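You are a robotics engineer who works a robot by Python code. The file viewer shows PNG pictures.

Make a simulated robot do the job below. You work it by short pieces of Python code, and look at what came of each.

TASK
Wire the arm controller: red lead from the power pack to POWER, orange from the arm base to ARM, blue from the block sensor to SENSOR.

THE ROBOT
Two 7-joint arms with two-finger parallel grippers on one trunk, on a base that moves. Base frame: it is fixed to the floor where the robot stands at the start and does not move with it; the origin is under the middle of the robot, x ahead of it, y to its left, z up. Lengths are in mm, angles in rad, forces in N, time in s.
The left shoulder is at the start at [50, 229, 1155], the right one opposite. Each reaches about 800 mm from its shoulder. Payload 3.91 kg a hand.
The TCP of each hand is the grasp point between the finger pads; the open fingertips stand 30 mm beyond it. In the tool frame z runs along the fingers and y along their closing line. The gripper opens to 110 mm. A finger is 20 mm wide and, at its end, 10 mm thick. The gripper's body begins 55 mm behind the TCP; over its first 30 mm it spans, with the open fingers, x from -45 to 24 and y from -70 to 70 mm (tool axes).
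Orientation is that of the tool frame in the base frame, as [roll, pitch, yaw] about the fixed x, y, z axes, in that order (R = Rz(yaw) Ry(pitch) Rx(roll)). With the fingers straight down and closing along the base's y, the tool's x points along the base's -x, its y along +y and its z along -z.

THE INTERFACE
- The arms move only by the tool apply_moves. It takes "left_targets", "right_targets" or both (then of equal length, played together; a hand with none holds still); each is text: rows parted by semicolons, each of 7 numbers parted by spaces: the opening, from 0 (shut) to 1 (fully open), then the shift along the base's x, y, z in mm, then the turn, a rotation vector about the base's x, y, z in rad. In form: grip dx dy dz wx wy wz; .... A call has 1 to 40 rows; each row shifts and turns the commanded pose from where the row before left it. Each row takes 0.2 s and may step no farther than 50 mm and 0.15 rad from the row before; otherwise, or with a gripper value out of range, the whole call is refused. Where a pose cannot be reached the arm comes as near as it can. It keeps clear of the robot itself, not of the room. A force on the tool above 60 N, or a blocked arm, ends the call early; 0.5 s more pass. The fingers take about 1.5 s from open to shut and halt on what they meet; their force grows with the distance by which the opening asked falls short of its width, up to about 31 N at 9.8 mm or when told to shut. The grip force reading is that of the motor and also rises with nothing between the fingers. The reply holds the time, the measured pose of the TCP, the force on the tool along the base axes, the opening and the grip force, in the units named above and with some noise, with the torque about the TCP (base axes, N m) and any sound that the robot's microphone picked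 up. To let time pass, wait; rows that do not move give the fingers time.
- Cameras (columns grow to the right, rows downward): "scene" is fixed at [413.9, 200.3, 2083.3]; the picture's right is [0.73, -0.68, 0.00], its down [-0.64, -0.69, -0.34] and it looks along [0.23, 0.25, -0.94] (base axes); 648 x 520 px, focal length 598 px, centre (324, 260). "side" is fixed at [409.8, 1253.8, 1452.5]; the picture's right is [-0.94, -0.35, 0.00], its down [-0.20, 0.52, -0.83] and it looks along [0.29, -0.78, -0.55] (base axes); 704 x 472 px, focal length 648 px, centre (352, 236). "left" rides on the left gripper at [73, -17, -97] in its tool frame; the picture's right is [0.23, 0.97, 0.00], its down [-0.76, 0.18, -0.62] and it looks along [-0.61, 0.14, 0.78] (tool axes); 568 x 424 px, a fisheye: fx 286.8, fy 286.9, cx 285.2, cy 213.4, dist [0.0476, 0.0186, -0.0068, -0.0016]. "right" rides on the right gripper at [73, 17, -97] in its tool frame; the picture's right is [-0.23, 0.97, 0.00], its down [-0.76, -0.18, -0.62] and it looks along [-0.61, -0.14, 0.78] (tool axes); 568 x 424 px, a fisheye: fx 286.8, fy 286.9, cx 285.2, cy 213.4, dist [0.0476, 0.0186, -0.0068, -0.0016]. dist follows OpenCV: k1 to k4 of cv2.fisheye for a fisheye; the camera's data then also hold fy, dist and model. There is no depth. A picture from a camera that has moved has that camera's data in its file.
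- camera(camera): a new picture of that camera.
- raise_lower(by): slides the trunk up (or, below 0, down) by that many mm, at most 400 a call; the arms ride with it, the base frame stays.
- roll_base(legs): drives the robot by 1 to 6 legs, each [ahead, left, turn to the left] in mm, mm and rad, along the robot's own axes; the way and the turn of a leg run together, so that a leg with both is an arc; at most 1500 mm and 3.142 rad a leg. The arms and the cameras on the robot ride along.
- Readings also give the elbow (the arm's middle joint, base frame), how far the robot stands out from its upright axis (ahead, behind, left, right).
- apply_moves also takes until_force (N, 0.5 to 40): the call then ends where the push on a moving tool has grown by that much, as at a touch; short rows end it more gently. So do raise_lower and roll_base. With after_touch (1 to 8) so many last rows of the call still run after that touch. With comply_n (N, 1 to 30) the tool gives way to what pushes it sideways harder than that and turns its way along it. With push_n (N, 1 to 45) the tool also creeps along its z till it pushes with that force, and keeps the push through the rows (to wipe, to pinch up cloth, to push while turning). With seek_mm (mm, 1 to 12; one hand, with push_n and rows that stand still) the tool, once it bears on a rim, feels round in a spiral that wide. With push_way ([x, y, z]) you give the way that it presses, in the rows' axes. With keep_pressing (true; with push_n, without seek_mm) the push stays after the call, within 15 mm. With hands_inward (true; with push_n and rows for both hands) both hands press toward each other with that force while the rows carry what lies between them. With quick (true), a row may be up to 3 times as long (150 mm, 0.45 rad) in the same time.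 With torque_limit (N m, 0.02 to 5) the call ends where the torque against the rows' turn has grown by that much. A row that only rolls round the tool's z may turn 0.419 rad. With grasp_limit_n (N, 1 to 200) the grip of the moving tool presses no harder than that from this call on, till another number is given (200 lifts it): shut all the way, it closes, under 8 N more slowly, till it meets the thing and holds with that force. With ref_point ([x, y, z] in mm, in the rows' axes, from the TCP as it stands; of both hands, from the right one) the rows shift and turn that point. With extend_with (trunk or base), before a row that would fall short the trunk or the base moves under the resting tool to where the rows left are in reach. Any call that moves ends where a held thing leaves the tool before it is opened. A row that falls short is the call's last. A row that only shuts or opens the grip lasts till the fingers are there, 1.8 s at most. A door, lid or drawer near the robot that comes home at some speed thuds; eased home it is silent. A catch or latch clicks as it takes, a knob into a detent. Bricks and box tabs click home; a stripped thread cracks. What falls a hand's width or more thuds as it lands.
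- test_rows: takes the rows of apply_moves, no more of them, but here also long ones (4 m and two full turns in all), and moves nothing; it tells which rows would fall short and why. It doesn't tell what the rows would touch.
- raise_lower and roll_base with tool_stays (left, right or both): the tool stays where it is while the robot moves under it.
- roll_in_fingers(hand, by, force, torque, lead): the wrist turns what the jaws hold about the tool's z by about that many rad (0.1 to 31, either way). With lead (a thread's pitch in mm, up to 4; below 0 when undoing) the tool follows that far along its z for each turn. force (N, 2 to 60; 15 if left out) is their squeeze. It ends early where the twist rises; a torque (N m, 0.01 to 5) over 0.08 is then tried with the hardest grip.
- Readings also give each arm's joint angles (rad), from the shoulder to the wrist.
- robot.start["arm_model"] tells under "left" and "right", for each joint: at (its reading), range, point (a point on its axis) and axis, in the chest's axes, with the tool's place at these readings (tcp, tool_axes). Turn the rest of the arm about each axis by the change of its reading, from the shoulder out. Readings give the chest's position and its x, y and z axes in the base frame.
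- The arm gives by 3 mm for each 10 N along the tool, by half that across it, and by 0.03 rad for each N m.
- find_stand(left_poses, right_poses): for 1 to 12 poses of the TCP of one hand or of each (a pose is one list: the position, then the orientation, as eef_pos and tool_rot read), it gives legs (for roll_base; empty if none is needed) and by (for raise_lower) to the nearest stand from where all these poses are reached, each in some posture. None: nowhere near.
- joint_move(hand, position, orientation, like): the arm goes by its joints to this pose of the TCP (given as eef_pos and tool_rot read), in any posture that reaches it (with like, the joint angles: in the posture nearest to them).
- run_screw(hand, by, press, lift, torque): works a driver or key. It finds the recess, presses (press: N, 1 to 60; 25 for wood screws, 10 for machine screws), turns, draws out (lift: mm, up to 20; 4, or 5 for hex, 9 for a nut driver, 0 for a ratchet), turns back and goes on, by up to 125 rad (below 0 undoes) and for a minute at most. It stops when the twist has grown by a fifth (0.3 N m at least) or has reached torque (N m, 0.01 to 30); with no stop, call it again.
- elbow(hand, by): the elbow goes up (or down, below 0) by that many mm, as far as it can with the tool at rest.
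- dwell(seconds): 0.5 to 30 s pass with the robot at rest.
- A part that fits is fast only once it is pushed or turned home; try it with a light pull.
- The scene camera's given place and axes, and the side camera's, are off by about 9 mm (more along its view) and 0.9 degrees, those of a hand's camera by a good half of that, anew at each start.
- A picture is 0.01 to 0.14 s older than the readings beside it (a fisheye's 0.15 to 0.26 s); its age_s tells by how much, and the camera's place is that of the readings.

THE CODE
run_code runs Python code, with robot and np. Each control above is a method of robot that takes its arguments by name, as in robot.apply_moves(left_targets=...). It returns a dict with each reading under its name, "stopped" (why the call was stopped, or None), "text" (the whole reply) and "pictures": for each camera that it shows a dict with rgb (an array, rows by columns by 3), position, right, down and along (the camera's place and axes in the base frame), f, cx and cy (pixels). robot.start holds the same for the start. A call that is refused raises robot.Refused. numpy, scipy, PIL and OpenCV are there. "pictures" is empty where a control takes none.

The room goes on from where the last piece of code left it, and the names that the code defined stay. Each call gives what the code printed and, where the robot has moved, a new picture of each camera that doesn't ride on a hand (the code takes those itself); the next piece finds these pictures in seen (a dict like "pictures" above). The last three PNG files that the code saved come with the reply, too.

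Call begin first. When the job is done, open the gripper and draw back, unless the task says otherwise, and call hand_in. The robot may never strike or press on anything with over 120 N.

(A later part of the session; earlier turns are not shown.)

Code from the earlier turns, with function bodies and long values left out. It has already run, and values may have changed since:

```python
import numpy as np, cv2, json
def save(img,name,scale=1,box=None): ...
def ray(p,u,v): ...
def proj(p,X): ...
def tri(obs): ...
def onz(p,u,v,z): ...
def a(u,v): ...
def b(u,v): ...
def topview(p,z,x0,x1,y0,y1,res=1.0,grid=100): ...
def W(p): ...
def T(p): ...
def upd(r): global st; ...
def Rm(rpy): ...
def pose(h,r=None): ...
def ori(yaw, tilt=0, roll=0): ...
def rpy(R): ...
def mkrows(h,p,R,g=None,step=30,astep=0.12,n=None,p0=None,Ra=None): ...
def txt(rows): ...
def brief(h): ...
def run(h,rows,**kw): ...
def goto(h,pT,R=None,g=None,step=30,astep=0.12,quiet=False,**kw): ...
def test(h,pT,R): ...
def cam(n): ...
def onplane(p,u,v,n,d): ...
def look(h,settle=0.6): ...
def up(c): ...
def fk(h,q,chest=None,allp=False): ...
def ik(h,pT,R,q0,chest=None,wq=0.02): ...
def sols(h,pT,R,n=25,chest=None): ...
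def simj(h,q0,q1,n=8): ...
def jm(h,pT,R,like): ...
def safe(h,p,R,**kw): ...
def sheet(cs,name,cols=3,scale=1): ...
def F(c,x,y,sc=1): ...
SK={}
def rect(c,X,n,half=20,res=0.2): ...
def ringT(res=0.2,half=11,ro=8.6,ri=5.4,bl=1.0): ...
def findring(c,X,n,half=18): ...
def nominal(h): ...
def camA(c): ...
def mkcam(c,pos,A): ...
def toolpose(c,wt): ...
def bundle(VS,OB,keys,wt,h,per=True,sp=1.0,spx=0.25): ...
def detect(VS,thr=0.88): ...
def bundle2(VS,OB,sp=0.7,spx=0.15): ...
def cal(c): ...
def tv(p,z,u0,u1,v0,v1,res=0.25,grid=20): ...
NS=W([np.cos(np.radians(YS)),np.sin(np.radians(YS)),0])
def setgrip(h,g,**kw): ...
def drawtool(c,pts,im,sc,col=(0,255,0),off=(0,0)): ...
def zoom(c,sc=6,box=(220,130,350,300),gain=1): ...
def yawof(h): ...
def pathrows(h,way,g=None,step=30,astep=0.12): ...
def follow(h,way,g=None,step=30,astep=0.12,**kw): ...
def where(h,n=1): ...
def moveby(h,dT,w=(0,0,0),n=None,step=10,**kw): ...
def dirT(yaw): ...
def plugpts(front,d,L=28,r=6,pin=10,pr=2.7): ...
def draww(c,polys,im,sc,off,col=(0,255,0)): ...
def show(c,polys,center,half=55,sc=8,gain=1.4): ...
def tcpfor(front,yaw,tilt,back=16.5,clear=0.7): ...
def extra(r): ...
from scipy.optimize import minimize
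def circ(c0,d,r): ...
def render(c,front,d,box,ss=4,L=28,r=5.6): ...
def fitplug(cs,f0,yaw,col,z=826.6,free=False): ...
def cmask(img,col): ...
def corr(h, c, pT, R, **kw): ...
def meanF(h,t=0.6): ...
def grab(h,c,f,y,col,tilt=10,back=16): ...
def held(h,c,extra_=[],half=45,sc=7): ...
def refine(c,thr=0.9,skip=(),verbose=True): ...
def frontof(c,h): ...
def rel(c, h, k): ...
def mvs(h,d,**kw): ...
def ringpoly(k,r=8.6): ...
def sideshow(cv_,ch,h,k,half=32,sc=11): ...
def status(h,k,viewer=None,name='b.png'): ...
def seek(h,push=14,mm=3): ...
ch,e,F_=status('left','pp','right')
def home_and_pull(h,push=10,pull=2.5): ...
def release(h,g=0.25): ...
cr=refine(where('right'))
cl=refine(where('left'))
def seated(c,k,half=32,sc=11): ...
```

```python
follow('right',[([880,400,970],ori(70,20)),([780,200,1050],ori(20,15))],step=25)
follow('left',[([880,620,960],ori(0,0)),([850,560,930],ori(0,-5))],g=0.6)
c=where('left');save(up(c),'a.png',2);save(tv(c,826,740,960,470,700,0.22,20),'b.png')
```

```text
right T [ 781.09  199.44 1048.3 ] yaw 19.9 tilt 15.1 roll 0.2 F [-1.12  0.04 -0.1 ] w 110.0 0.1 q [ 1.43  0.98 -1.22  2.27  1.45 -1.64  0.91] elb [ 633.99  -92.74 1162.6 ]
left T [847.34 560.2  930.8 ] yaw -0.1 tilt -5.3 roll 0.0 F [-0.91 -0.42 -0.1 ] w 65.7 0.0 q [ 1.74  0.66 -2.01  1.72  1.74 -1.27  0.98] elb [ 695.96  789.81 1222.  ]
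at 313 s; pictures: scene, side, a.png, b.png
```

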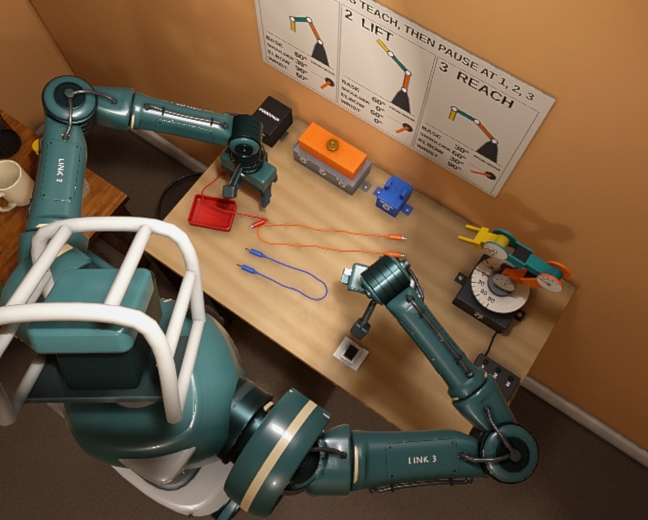

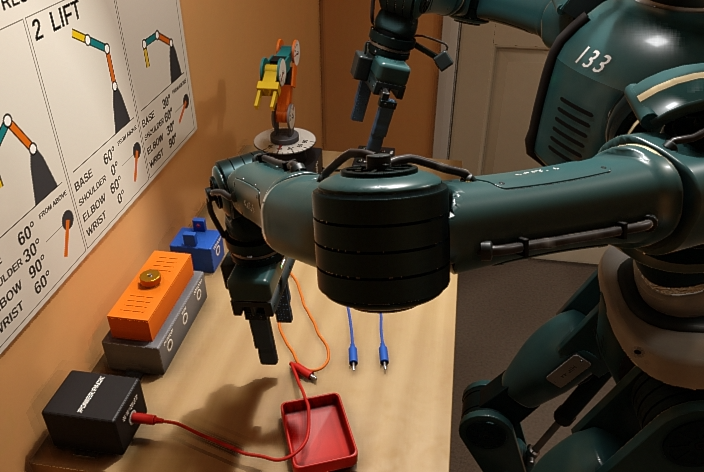

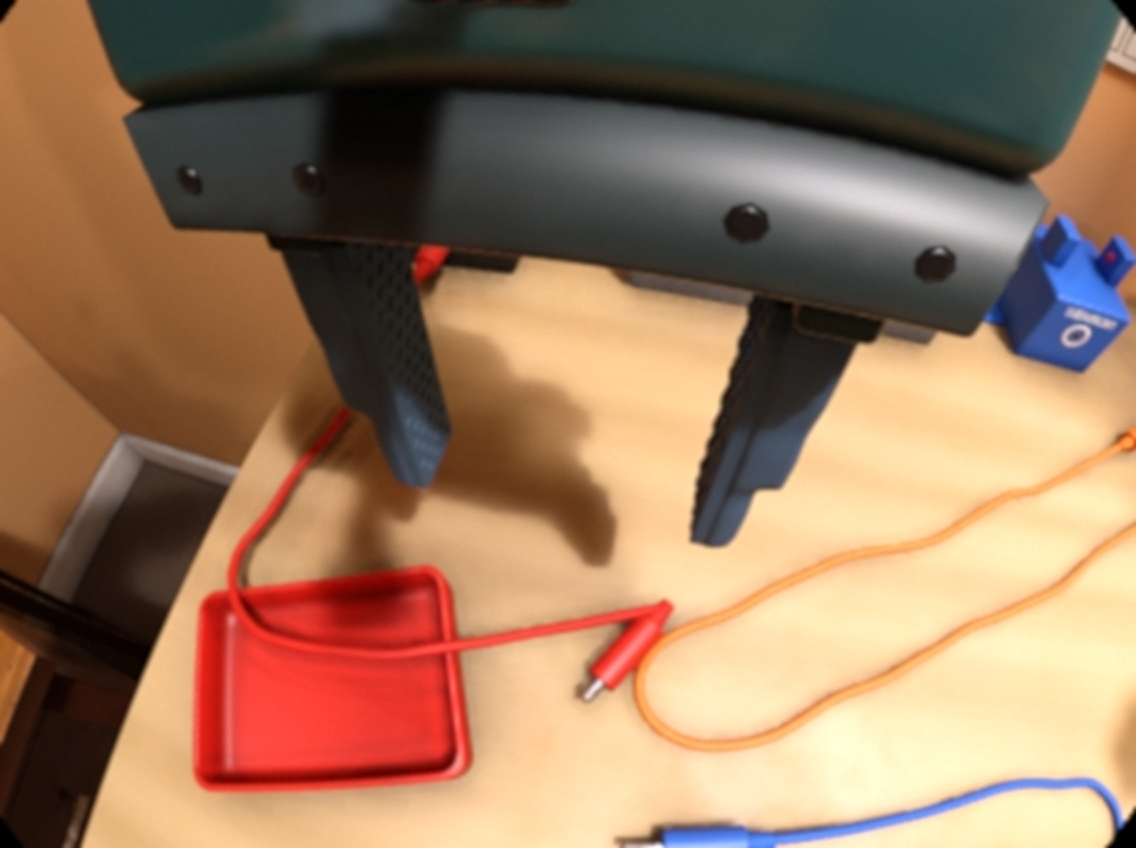

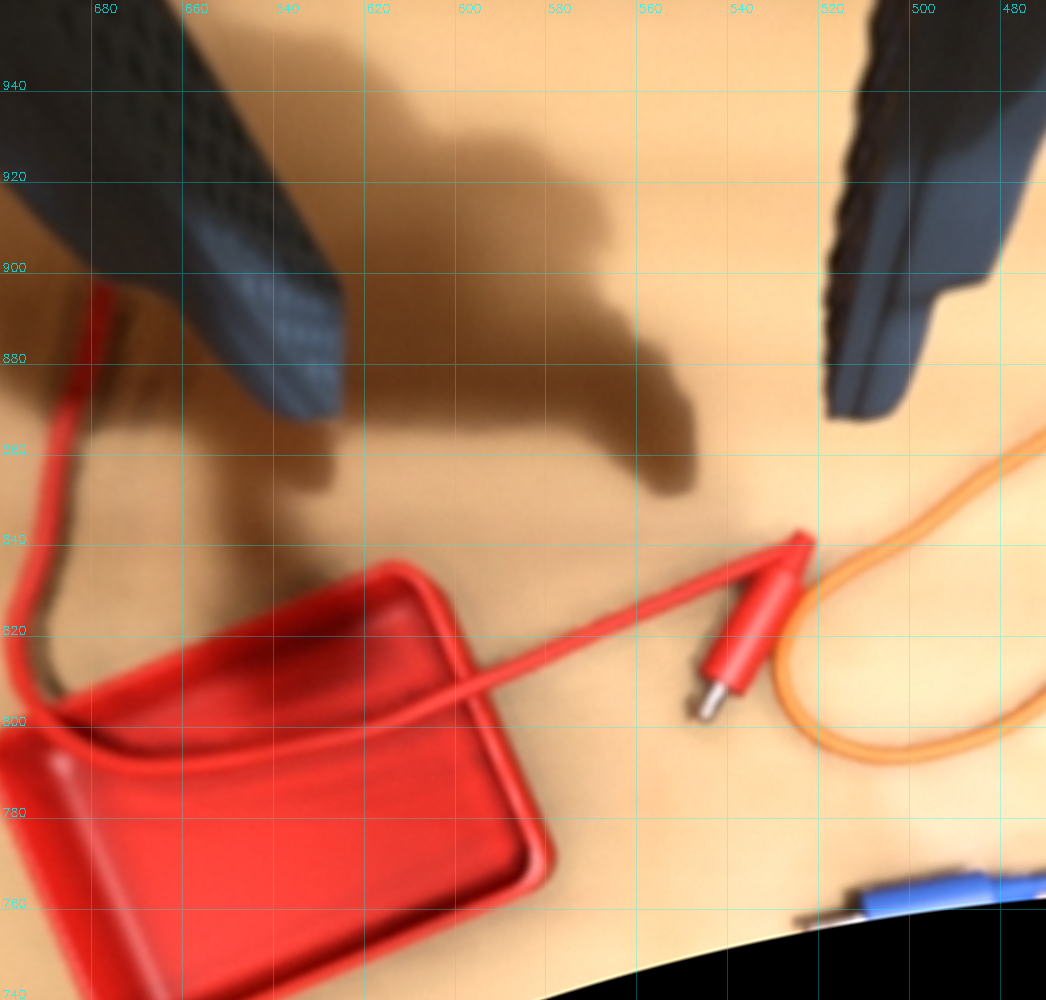

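```python
follow('left',[([830,570,900],ori(-65,0))],g=0.16)
c2=where('left')
save(np.hstack([tv(c,835,780,880,510,620,0.18,10),tv(c2,835,780,880,510,620,0.18,10)]),'a.png');save(up(c2),'b.png',2)
```

```text
left T [830.66 570.08 900.3 ] yaw -65.3 tilt -0.2 roll -0.1 F [-0.51  0.01  0.3 ] w 17.3 0.1 q [ 1.72  0.72 -2.06  1.85  1.57 -1.17 -0.04] elb [ 686.2   807.49 1207.6 ]
at 316 s; pictures: scene, side, a.png, b.png
```

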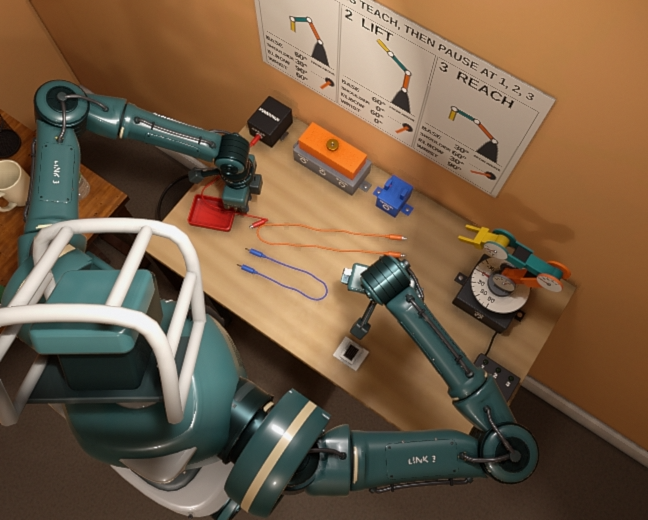

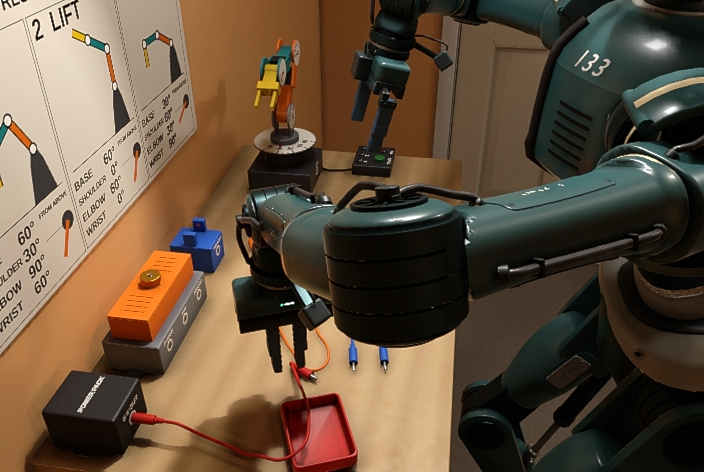

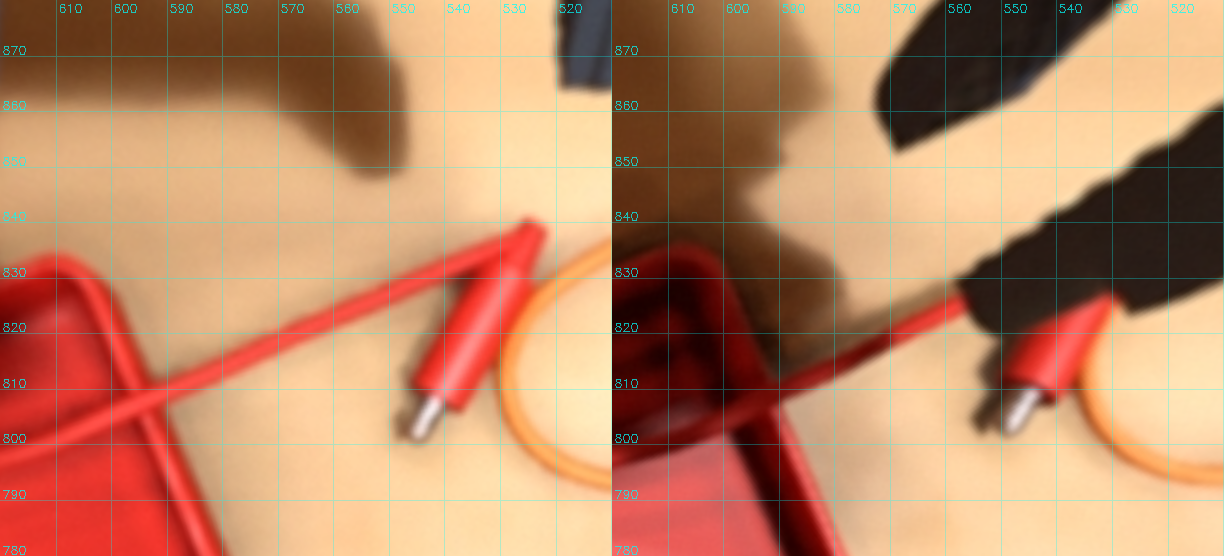

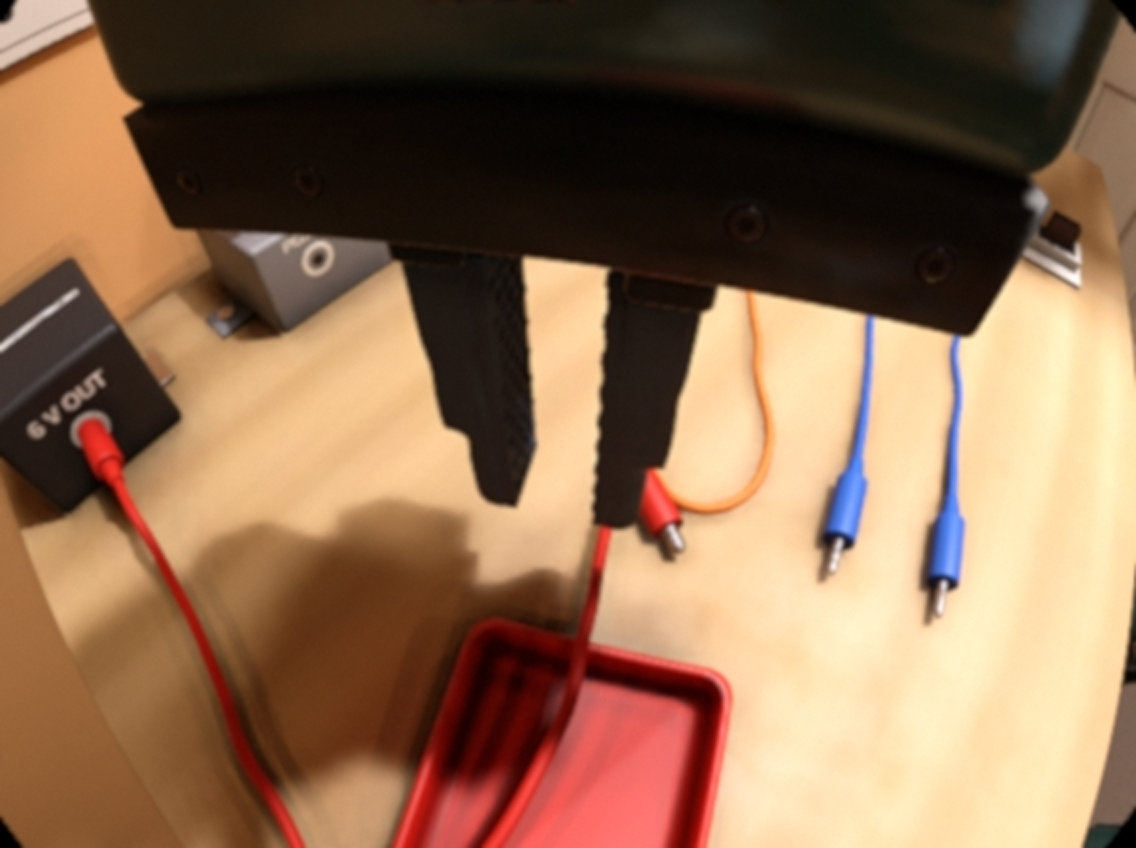

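```python
setgrip('left',0.125)
c=where('left');corr('left',c,[818.5,570,885],ori(-65,0))
c=where('left');corr('left',c,[818.5,570,857],ori(-65,0),until_force=2.5);brief('left')
setgrip('left',0.005);brief('left')
c=where('left')
moveby('left',[0,0,30],step=6);moveby('left',[20,0,30],step=6);brief('left')
c2=where('left');save(np.hstack([zoom(c,4,(180,130,400,360),1.4),zoom(c2,4,(180,130,400,360),1.4)]),'a.png')
```

```text
left T [818.27 569.61 856.  ] yaw -64.9 tilt 0.3 roll -0.2 F [-0.99 -0.81  0.2 ] w 13.2 0.0 q [ 1.62  0.72 -2.09  1.85  1.47 -1.09  0.01] elb [ 691.56  802.95 1184.7 ]
left T [818.15 569.53 855.9 ] yaw -64.9 tilt 0.3 roll -0.2 F [ 0.04  1.12 -0.6 ] w 2.8 30.8 q [ 1.62  0.72 -2.09  1.85  1.47 -1.09  0.01] elb [ 691.56  802.95 1184.7 ]
left T [838.07 568.88 915.7 ] yaw -64.9 tilt 0.4 roll -0.1 F [-0.77 -0.24  0.1 ] w 2.8 31.1 q [ 1.72  0.73 -2.01  1.83  1.59 -1.21 -0.07] elb [ 684.61  807.22 1206.4 ]
at 325 s; pictures: scene, side, a.png
```

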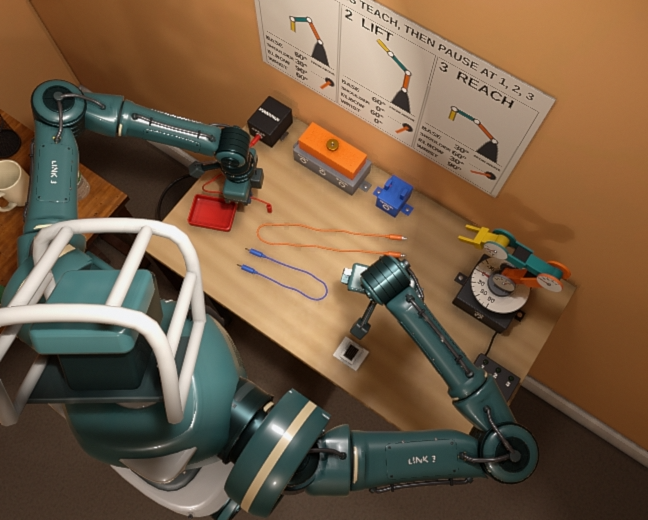

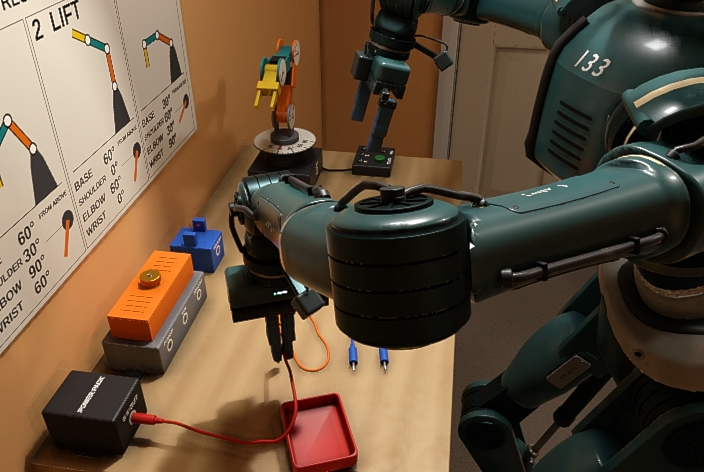

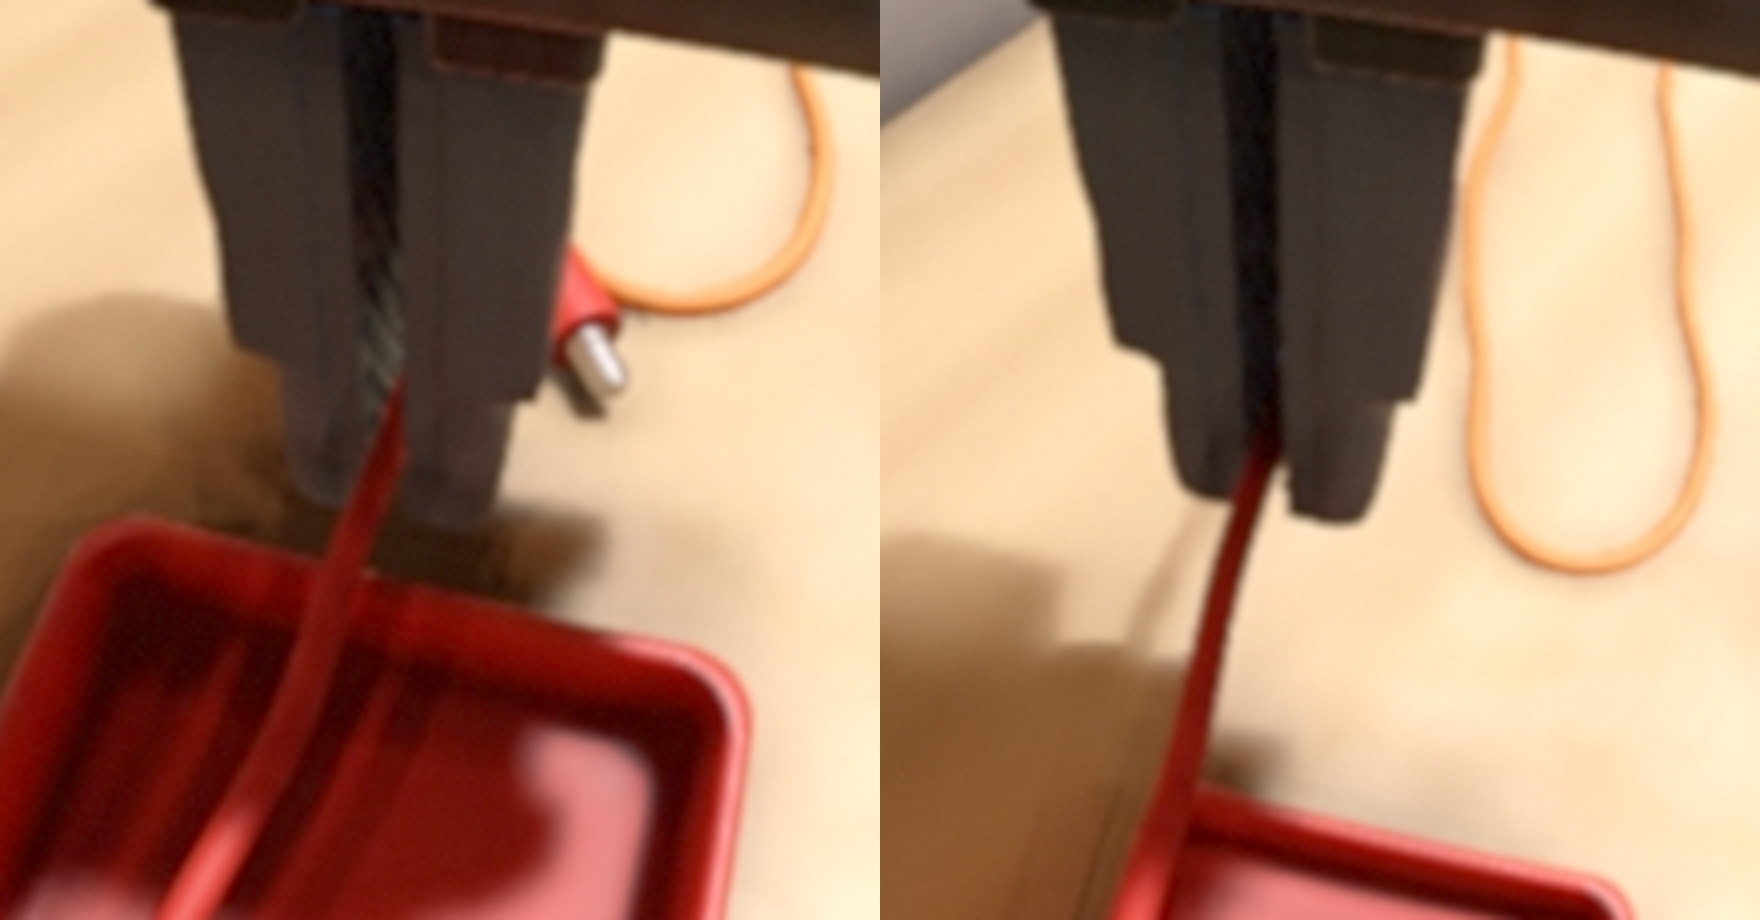

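```python
follow('left',[([880,560,922],ori(-45,0)),([920,553,920],ori(-25,0))],step=6,astep=0.06)
upd(robot.dwell(seconds=2))
b1=cam('side')
follow('left',[([910,558,905],ori(-25,0)),([880,572,888],ori(-25,0)),([866,578,865],ori(-25,0))],step=4)
b2=cam('side');save(np.hstack([b1['rgb'][280:460,150:350],b2['rgb'][280:460,150:350]]),'a.png',4)
```

```text
left T [922.37 551.83 917.8 ] yaw -25.3 tilt -0.3 roll 0.1 F [-0.03  0.82 -0.1 ] w 2.8 31.1 q [ 1.69  0.52 -1.99  1.43  1.73 -1.24  0.41] elb [ 721.3   751.12 1206.5 ]
left T [865.86 577.56 865.9 ] yaw -24.8 tilt -0.0 roll -0.1 F [-0.8   0.07  0.7 ] w 2.8 31.4 q [ 1.63  0.67 -2.06  1.66  1.58 -1.11  0.55] elb [ 698.78  790.52 1190.1 ]
at 336 s; pictures: scene, side, a.png
```

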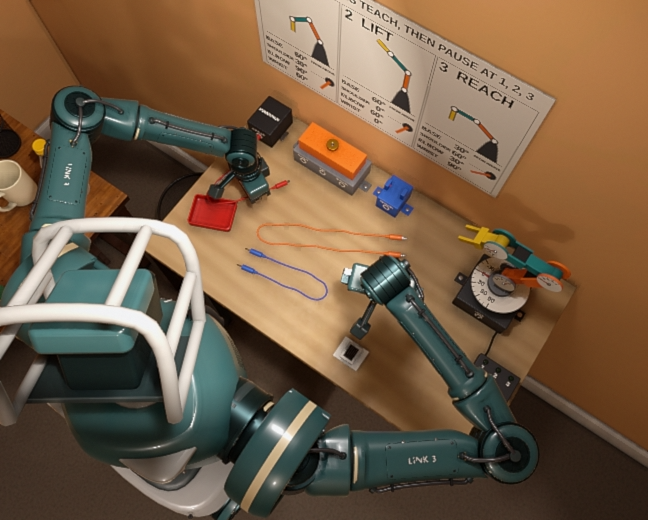

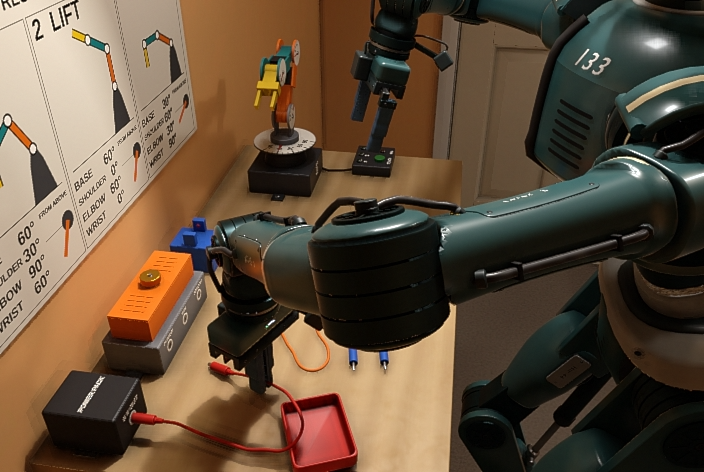

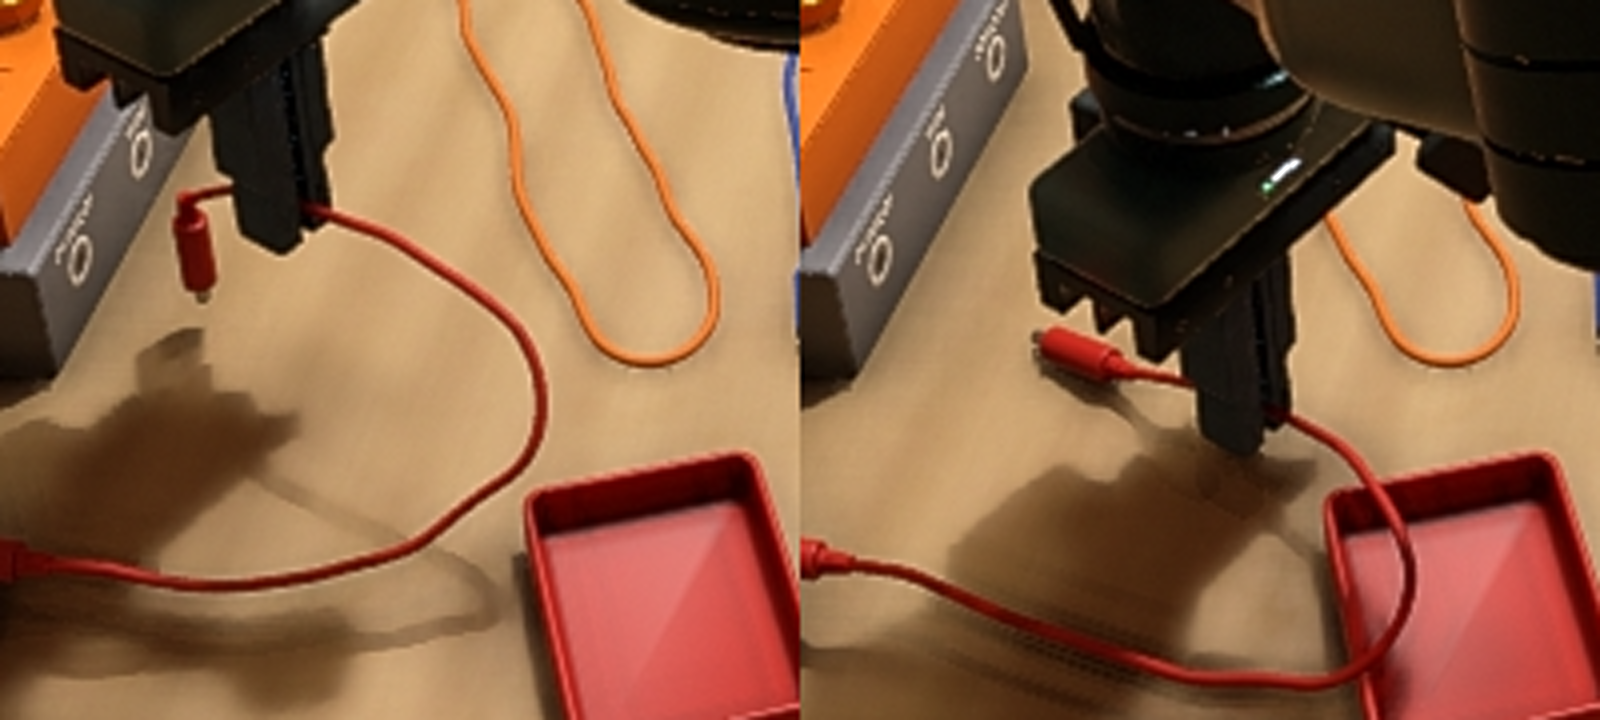

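```python
moveby('left',[-3,1,-7],step=3)
setgrip('left',0.2)
moveby('left',[0,0,40],step=10)
follow('left',[([905,560,905],ori(-25,10))],g=0.25)
c=where('left');save(up(c),'a.png',2);save(tv(c,826.8,870,990,500,620,0.17,10),'b.png')
```

```text
left T [906.55 559.99 907.3 ] yaw -24.9 tilt 10.1 roll 0.1 F [ 0.   -0.92  0.7 ] w 27.8 0.1 q [ 1.68  0.67 -2.01  1.66  1.52 -1.04  0.57] elb [ 697.49  789.78 1202.9 ]
at 341 s; pictures: scene, side, a.png, b.png
```

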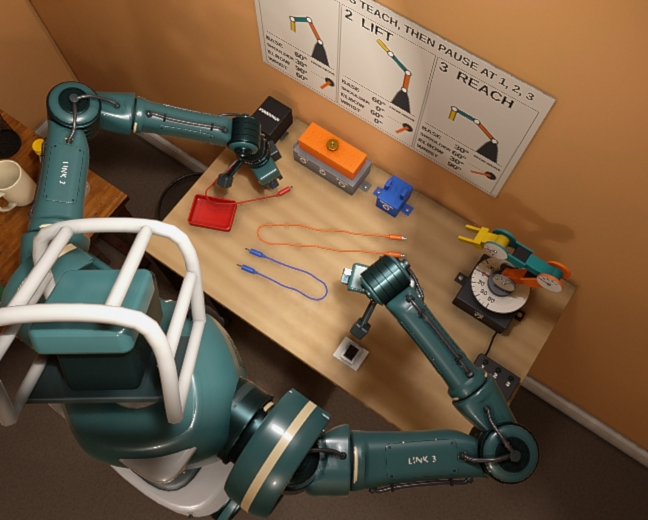

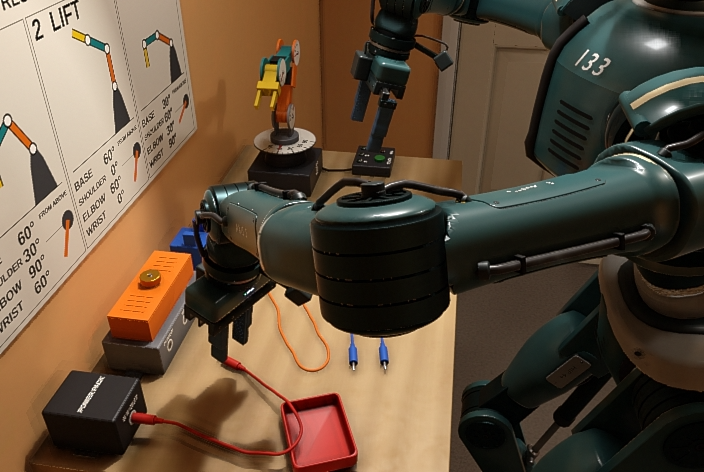

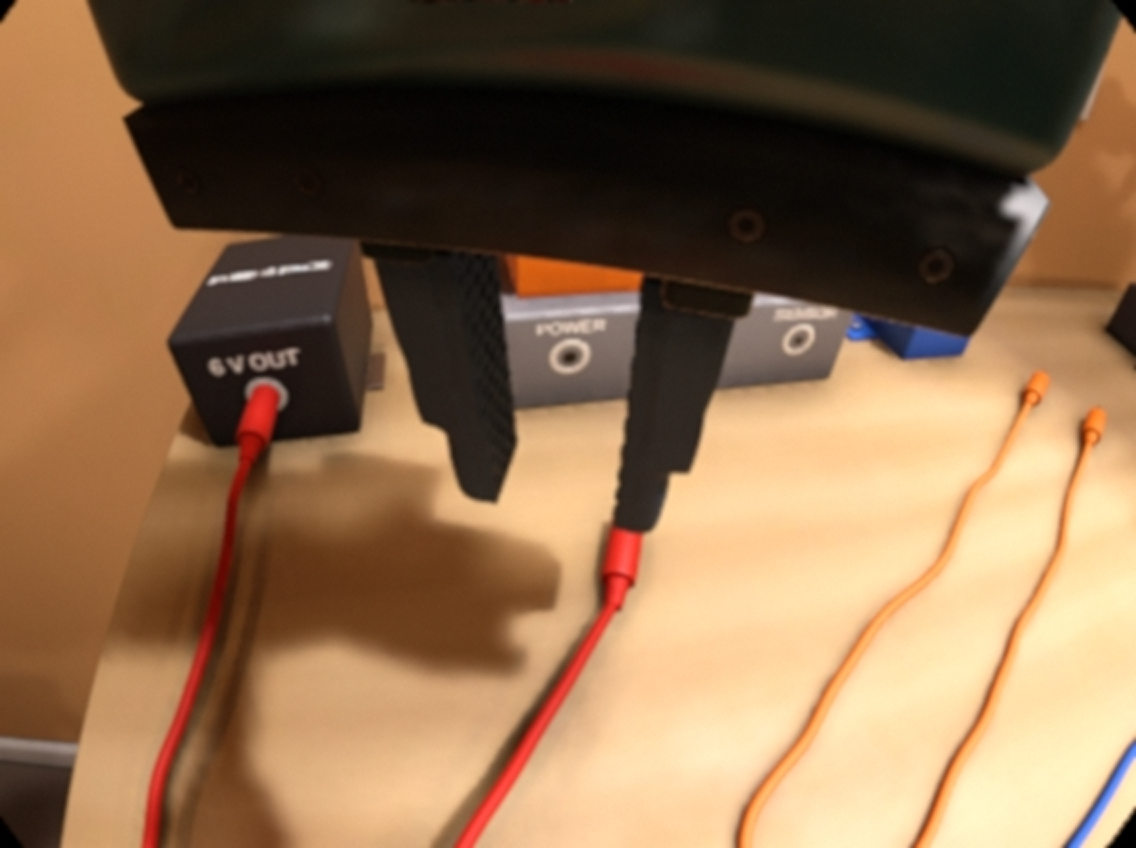

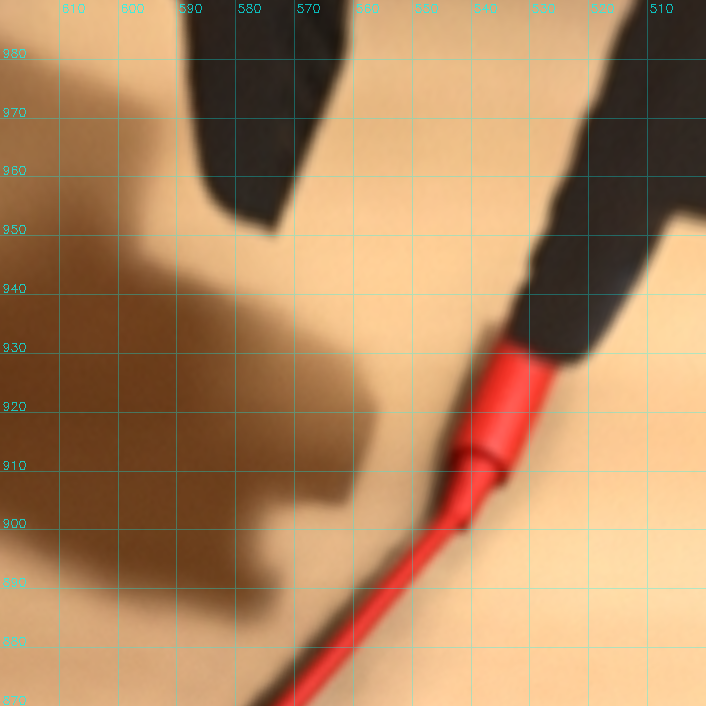

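```python
def approach(h,f,y,col,tilt=10,back=16,g=0.25):
    f=np.array([f[0],f[1],826.8])
    p=tcpfor(f,y,tilt,back)
    goto(h,p+[0,0,32],ori(y,tilt),g=g,step=15,until_force=5)
    c=where(h);f,y=fitplug([c],f[:2],y,col);p=tcpfor(f,y,tilt,back)
    corr(h,c,p+[0,0,14],ori(y,tilt),until_force=4)
    c=where(h);f,y=fitplug([c],f[:2],y,col);print(tcpfor(f,y,tilt,back),T(c['tp']))
    save(show(c,plugpts(W(f),W(dirT(y)),r=6,pin=9.5),W(f-14*dirT(y)),55,7),'a.png')
    return c,f,y
c,f,y=approach('left',[935.5,527.5],-25,'red')
```

```text
left T [915.98 534.7  883.9 ] yaw -25.0 tilt 10.1 roll 0.1 F [-0.25  0.26 -0.4 ] w 27.8 0.1 q [ 1.62  0.57 -2.    1.57  1.51 -1.02  0.59] elb [ 716.05  765.06 1187.1 ]
fit [933.62 527.4  826.8 ] yaw -25.8 cost 117.8 []
fit [932.6  527.79 826.8 ] yaw -26.5 cost 125.1 []
[914.18 536.97 852.78] [915.89 537.01 866.  ]
at 345 s; pictures: scene, side, a.png
```

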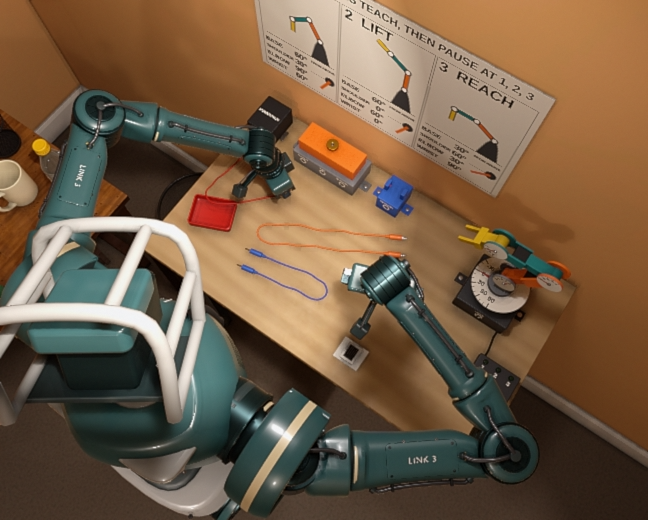

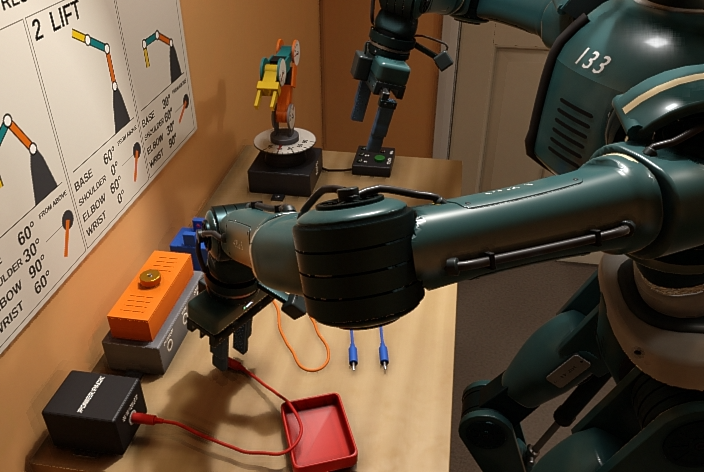

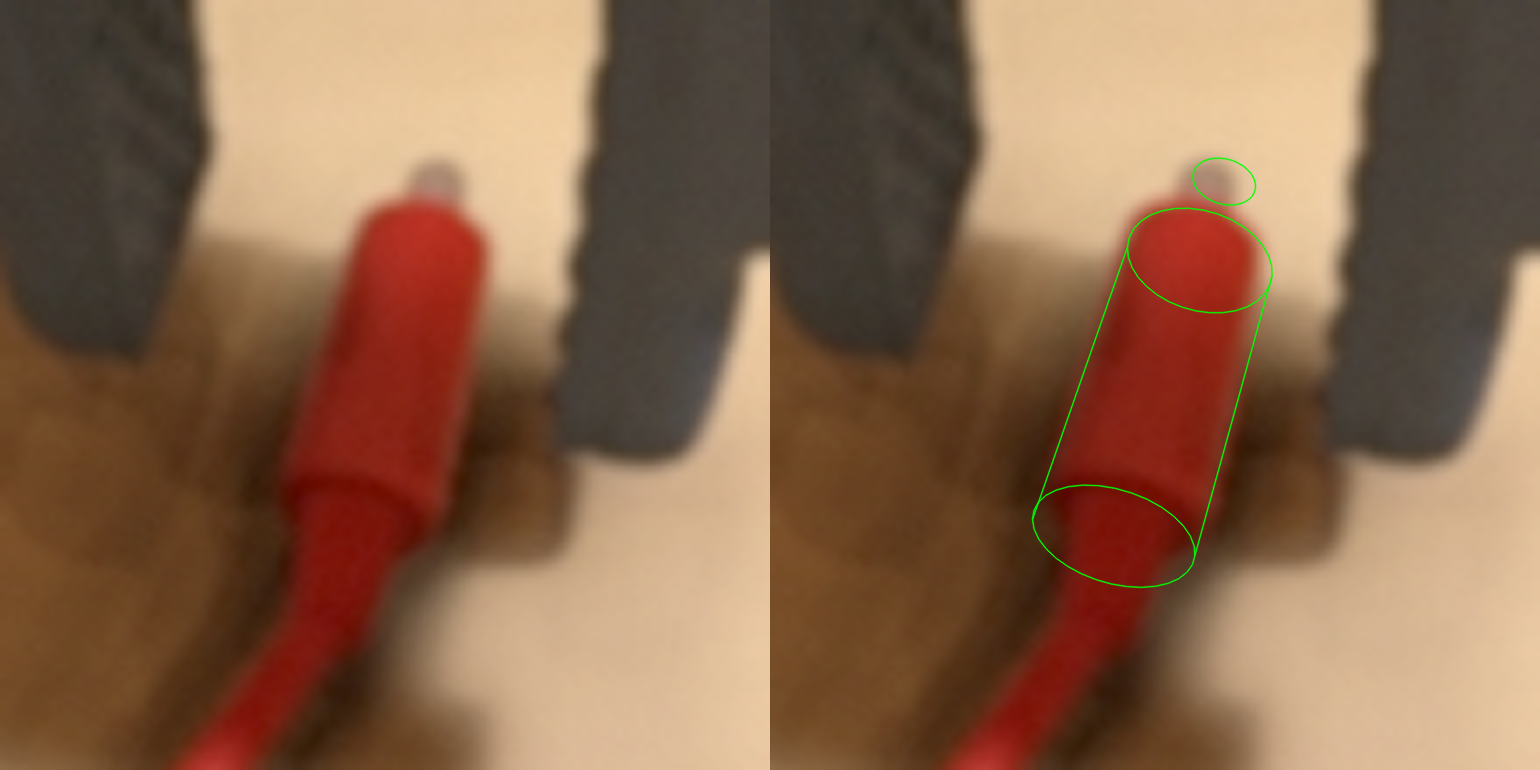

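```python
def render(c,front,d,box,ss=4,L=28,r=6.0):
    im=np.zeros(((box[3]-box[1])*ss,(box[2]-box[0])*ss),np.uint8)
    for s0,r0,s1,r1 in[(0,r,L,r),(L,4.1,L+11,2.6)]:
        q=(proj(c,np.vstack([circ(front-s0*d,d,r0),circ(front-s1*d,d,r1)]))-box[:2]+.5)*ss-.5
        cv2.fillConvexPoly(im,cv2.convexHull(np.round(q*16).astype(np.int32)),255,cv2.LINE_8,4)
    return cv2.GaussianBlur(cv2.resize(im,None,fx=1/ss,fy=1/ss,interpolation=cv2.INTER_AREA).astype(np.float32)/255,(0,0),0.7)
def cmask(img,col):
    # blend share between the plug's colour and the table, from hue only
    f=img.astype(np.float32)+2;R_,G_,B_=f[...,0],f[...,1],f[...,2]
    if col=='red': thr=0.29+0.2*np.clip((R_-110)/90,0,1); v=(thr-G_/R_)/0.09
    elif col=='orange': v=np.minimum((0.22-B_/R_)/0.06,(0.52-G_/R_)/0.06)
    else: v=(B_/R_-1.6)/0.5
    return np.clip(0.5+v/2*1.0,0,1)
def fitplug(cs,f0,yaw,col,z=826.8,free=False):
    data=[]
    for c in cs:
        d=W(dirT(yaw));f=W([f0[0],f0[1],z]);uv=proj(c,np.array([f+8*d,f-42*d]))
        box=np.r_[np.maximum(uv.min(0)-25,0),np.minimum(uv.max(0)+25,[568,424])].astype(int)
        reg=np.zeros((box[3]-box[1],box[2]-box[0]),np.uint8)
        q=proj(c,np.vstack([circ(f+4*d,d,9.5),circ(f-29*d,d,9.5)]))-box[:2]
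        cv2.fillConvexPoly(reg,cv2.convexHull(np.round(q).astype(np.int32)),1)
        data.append((c,box,reg,cmask(c['rgb'][box[1]:box[3],box[0]:box[2]],col)))
    def cost(x):
        return sum((((render(c,W([f0[0]+x[0],f0[1]+x[1],z]),W(dirT(yaw+2*x[2])),box)-m)**2)*reg).sum() for c,box,reg,m in data)
    x=np.zeros(3)
    for sz in(2,0.6):
        o=minimize(cost,x,method='Nelder-Mead',options=dict(initial_simplex=np.vstack([x,x+sz*np.eye(3)]),xatol=0.02,fatol=0.02));x=o.x
    f=np.array([f0[0]+x[0],f0[1]+x[1],z]);print('fit',f,'yaw %.1f'%(yaw+2*x[2]),'cost %.1f'%o.fun)
    return f,yaw+2*x[2]
f,y=fitplug([c],f[:2],y,'red')
save(show(c,plugpts(W(f),W(dirT(y)),r=6,pin=9.5),W(f-14*dirT(y)),55,7),'b.png')
grab('left',c,f,y,'red',back=16.5)
```

```text
fit [933.64 527.67 826.8 ] yaw -25.2 cost 78.0
  >> stopped in row 10 (left hand): the force on the tool changed by as much as was asked; the commanded pose now lies on the row's line, as far along as the tool got | stopped in row 10 (left hand): the force on the tool changed by as much as was asked; the commanded pose now lies on the row's line, as far along as the tool got
touch [ 0.1   0.09 -0.1 ]
left T [914.57 537.16 852.1 ] yaw -25.3 tilt 10.0 roll -0.0 F [0.24 0.15 0.2 ] w 27.8 0.1 q [ 1.56  0.55 -2.03  1.53  1.47 -0.96  0.59] elb [ 718.5   761.25 1171.6 ]
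after [ 0.03 -0.24  0.09]
tcp [915.14 537.56 851.89]
fit [934.62 528.59 827.09] yaw -24.4 cost 69.8
left T [914.67 537.14 852.1 ] yaw -25.3 tilt 10.0 roll -0.0 F [-0.91 -0.42 -0.5 ] w 10.8 31.4 q [ 1.56  0.55 -2.03  1.53  1.47 -0.96  0.59] elb [ 718.5   761.25 1171.6 ]
in hand [-17.5    0.2   28.27] [-0.98  0.01  0.17]
left T [912.78 536.01 876.6 ] yaw -25.3 tilt 10.1 roll -0.0 F [-0.61  0.95 -1.2 ] w 10.8 31.4 q [ 1.6   0.57 -2.01  1.57  1.49 -1.    0.59] elb [ 713.94  766.65 1183.3 ]
at 354 s; pictures: scene, side, b.png, a.png
```

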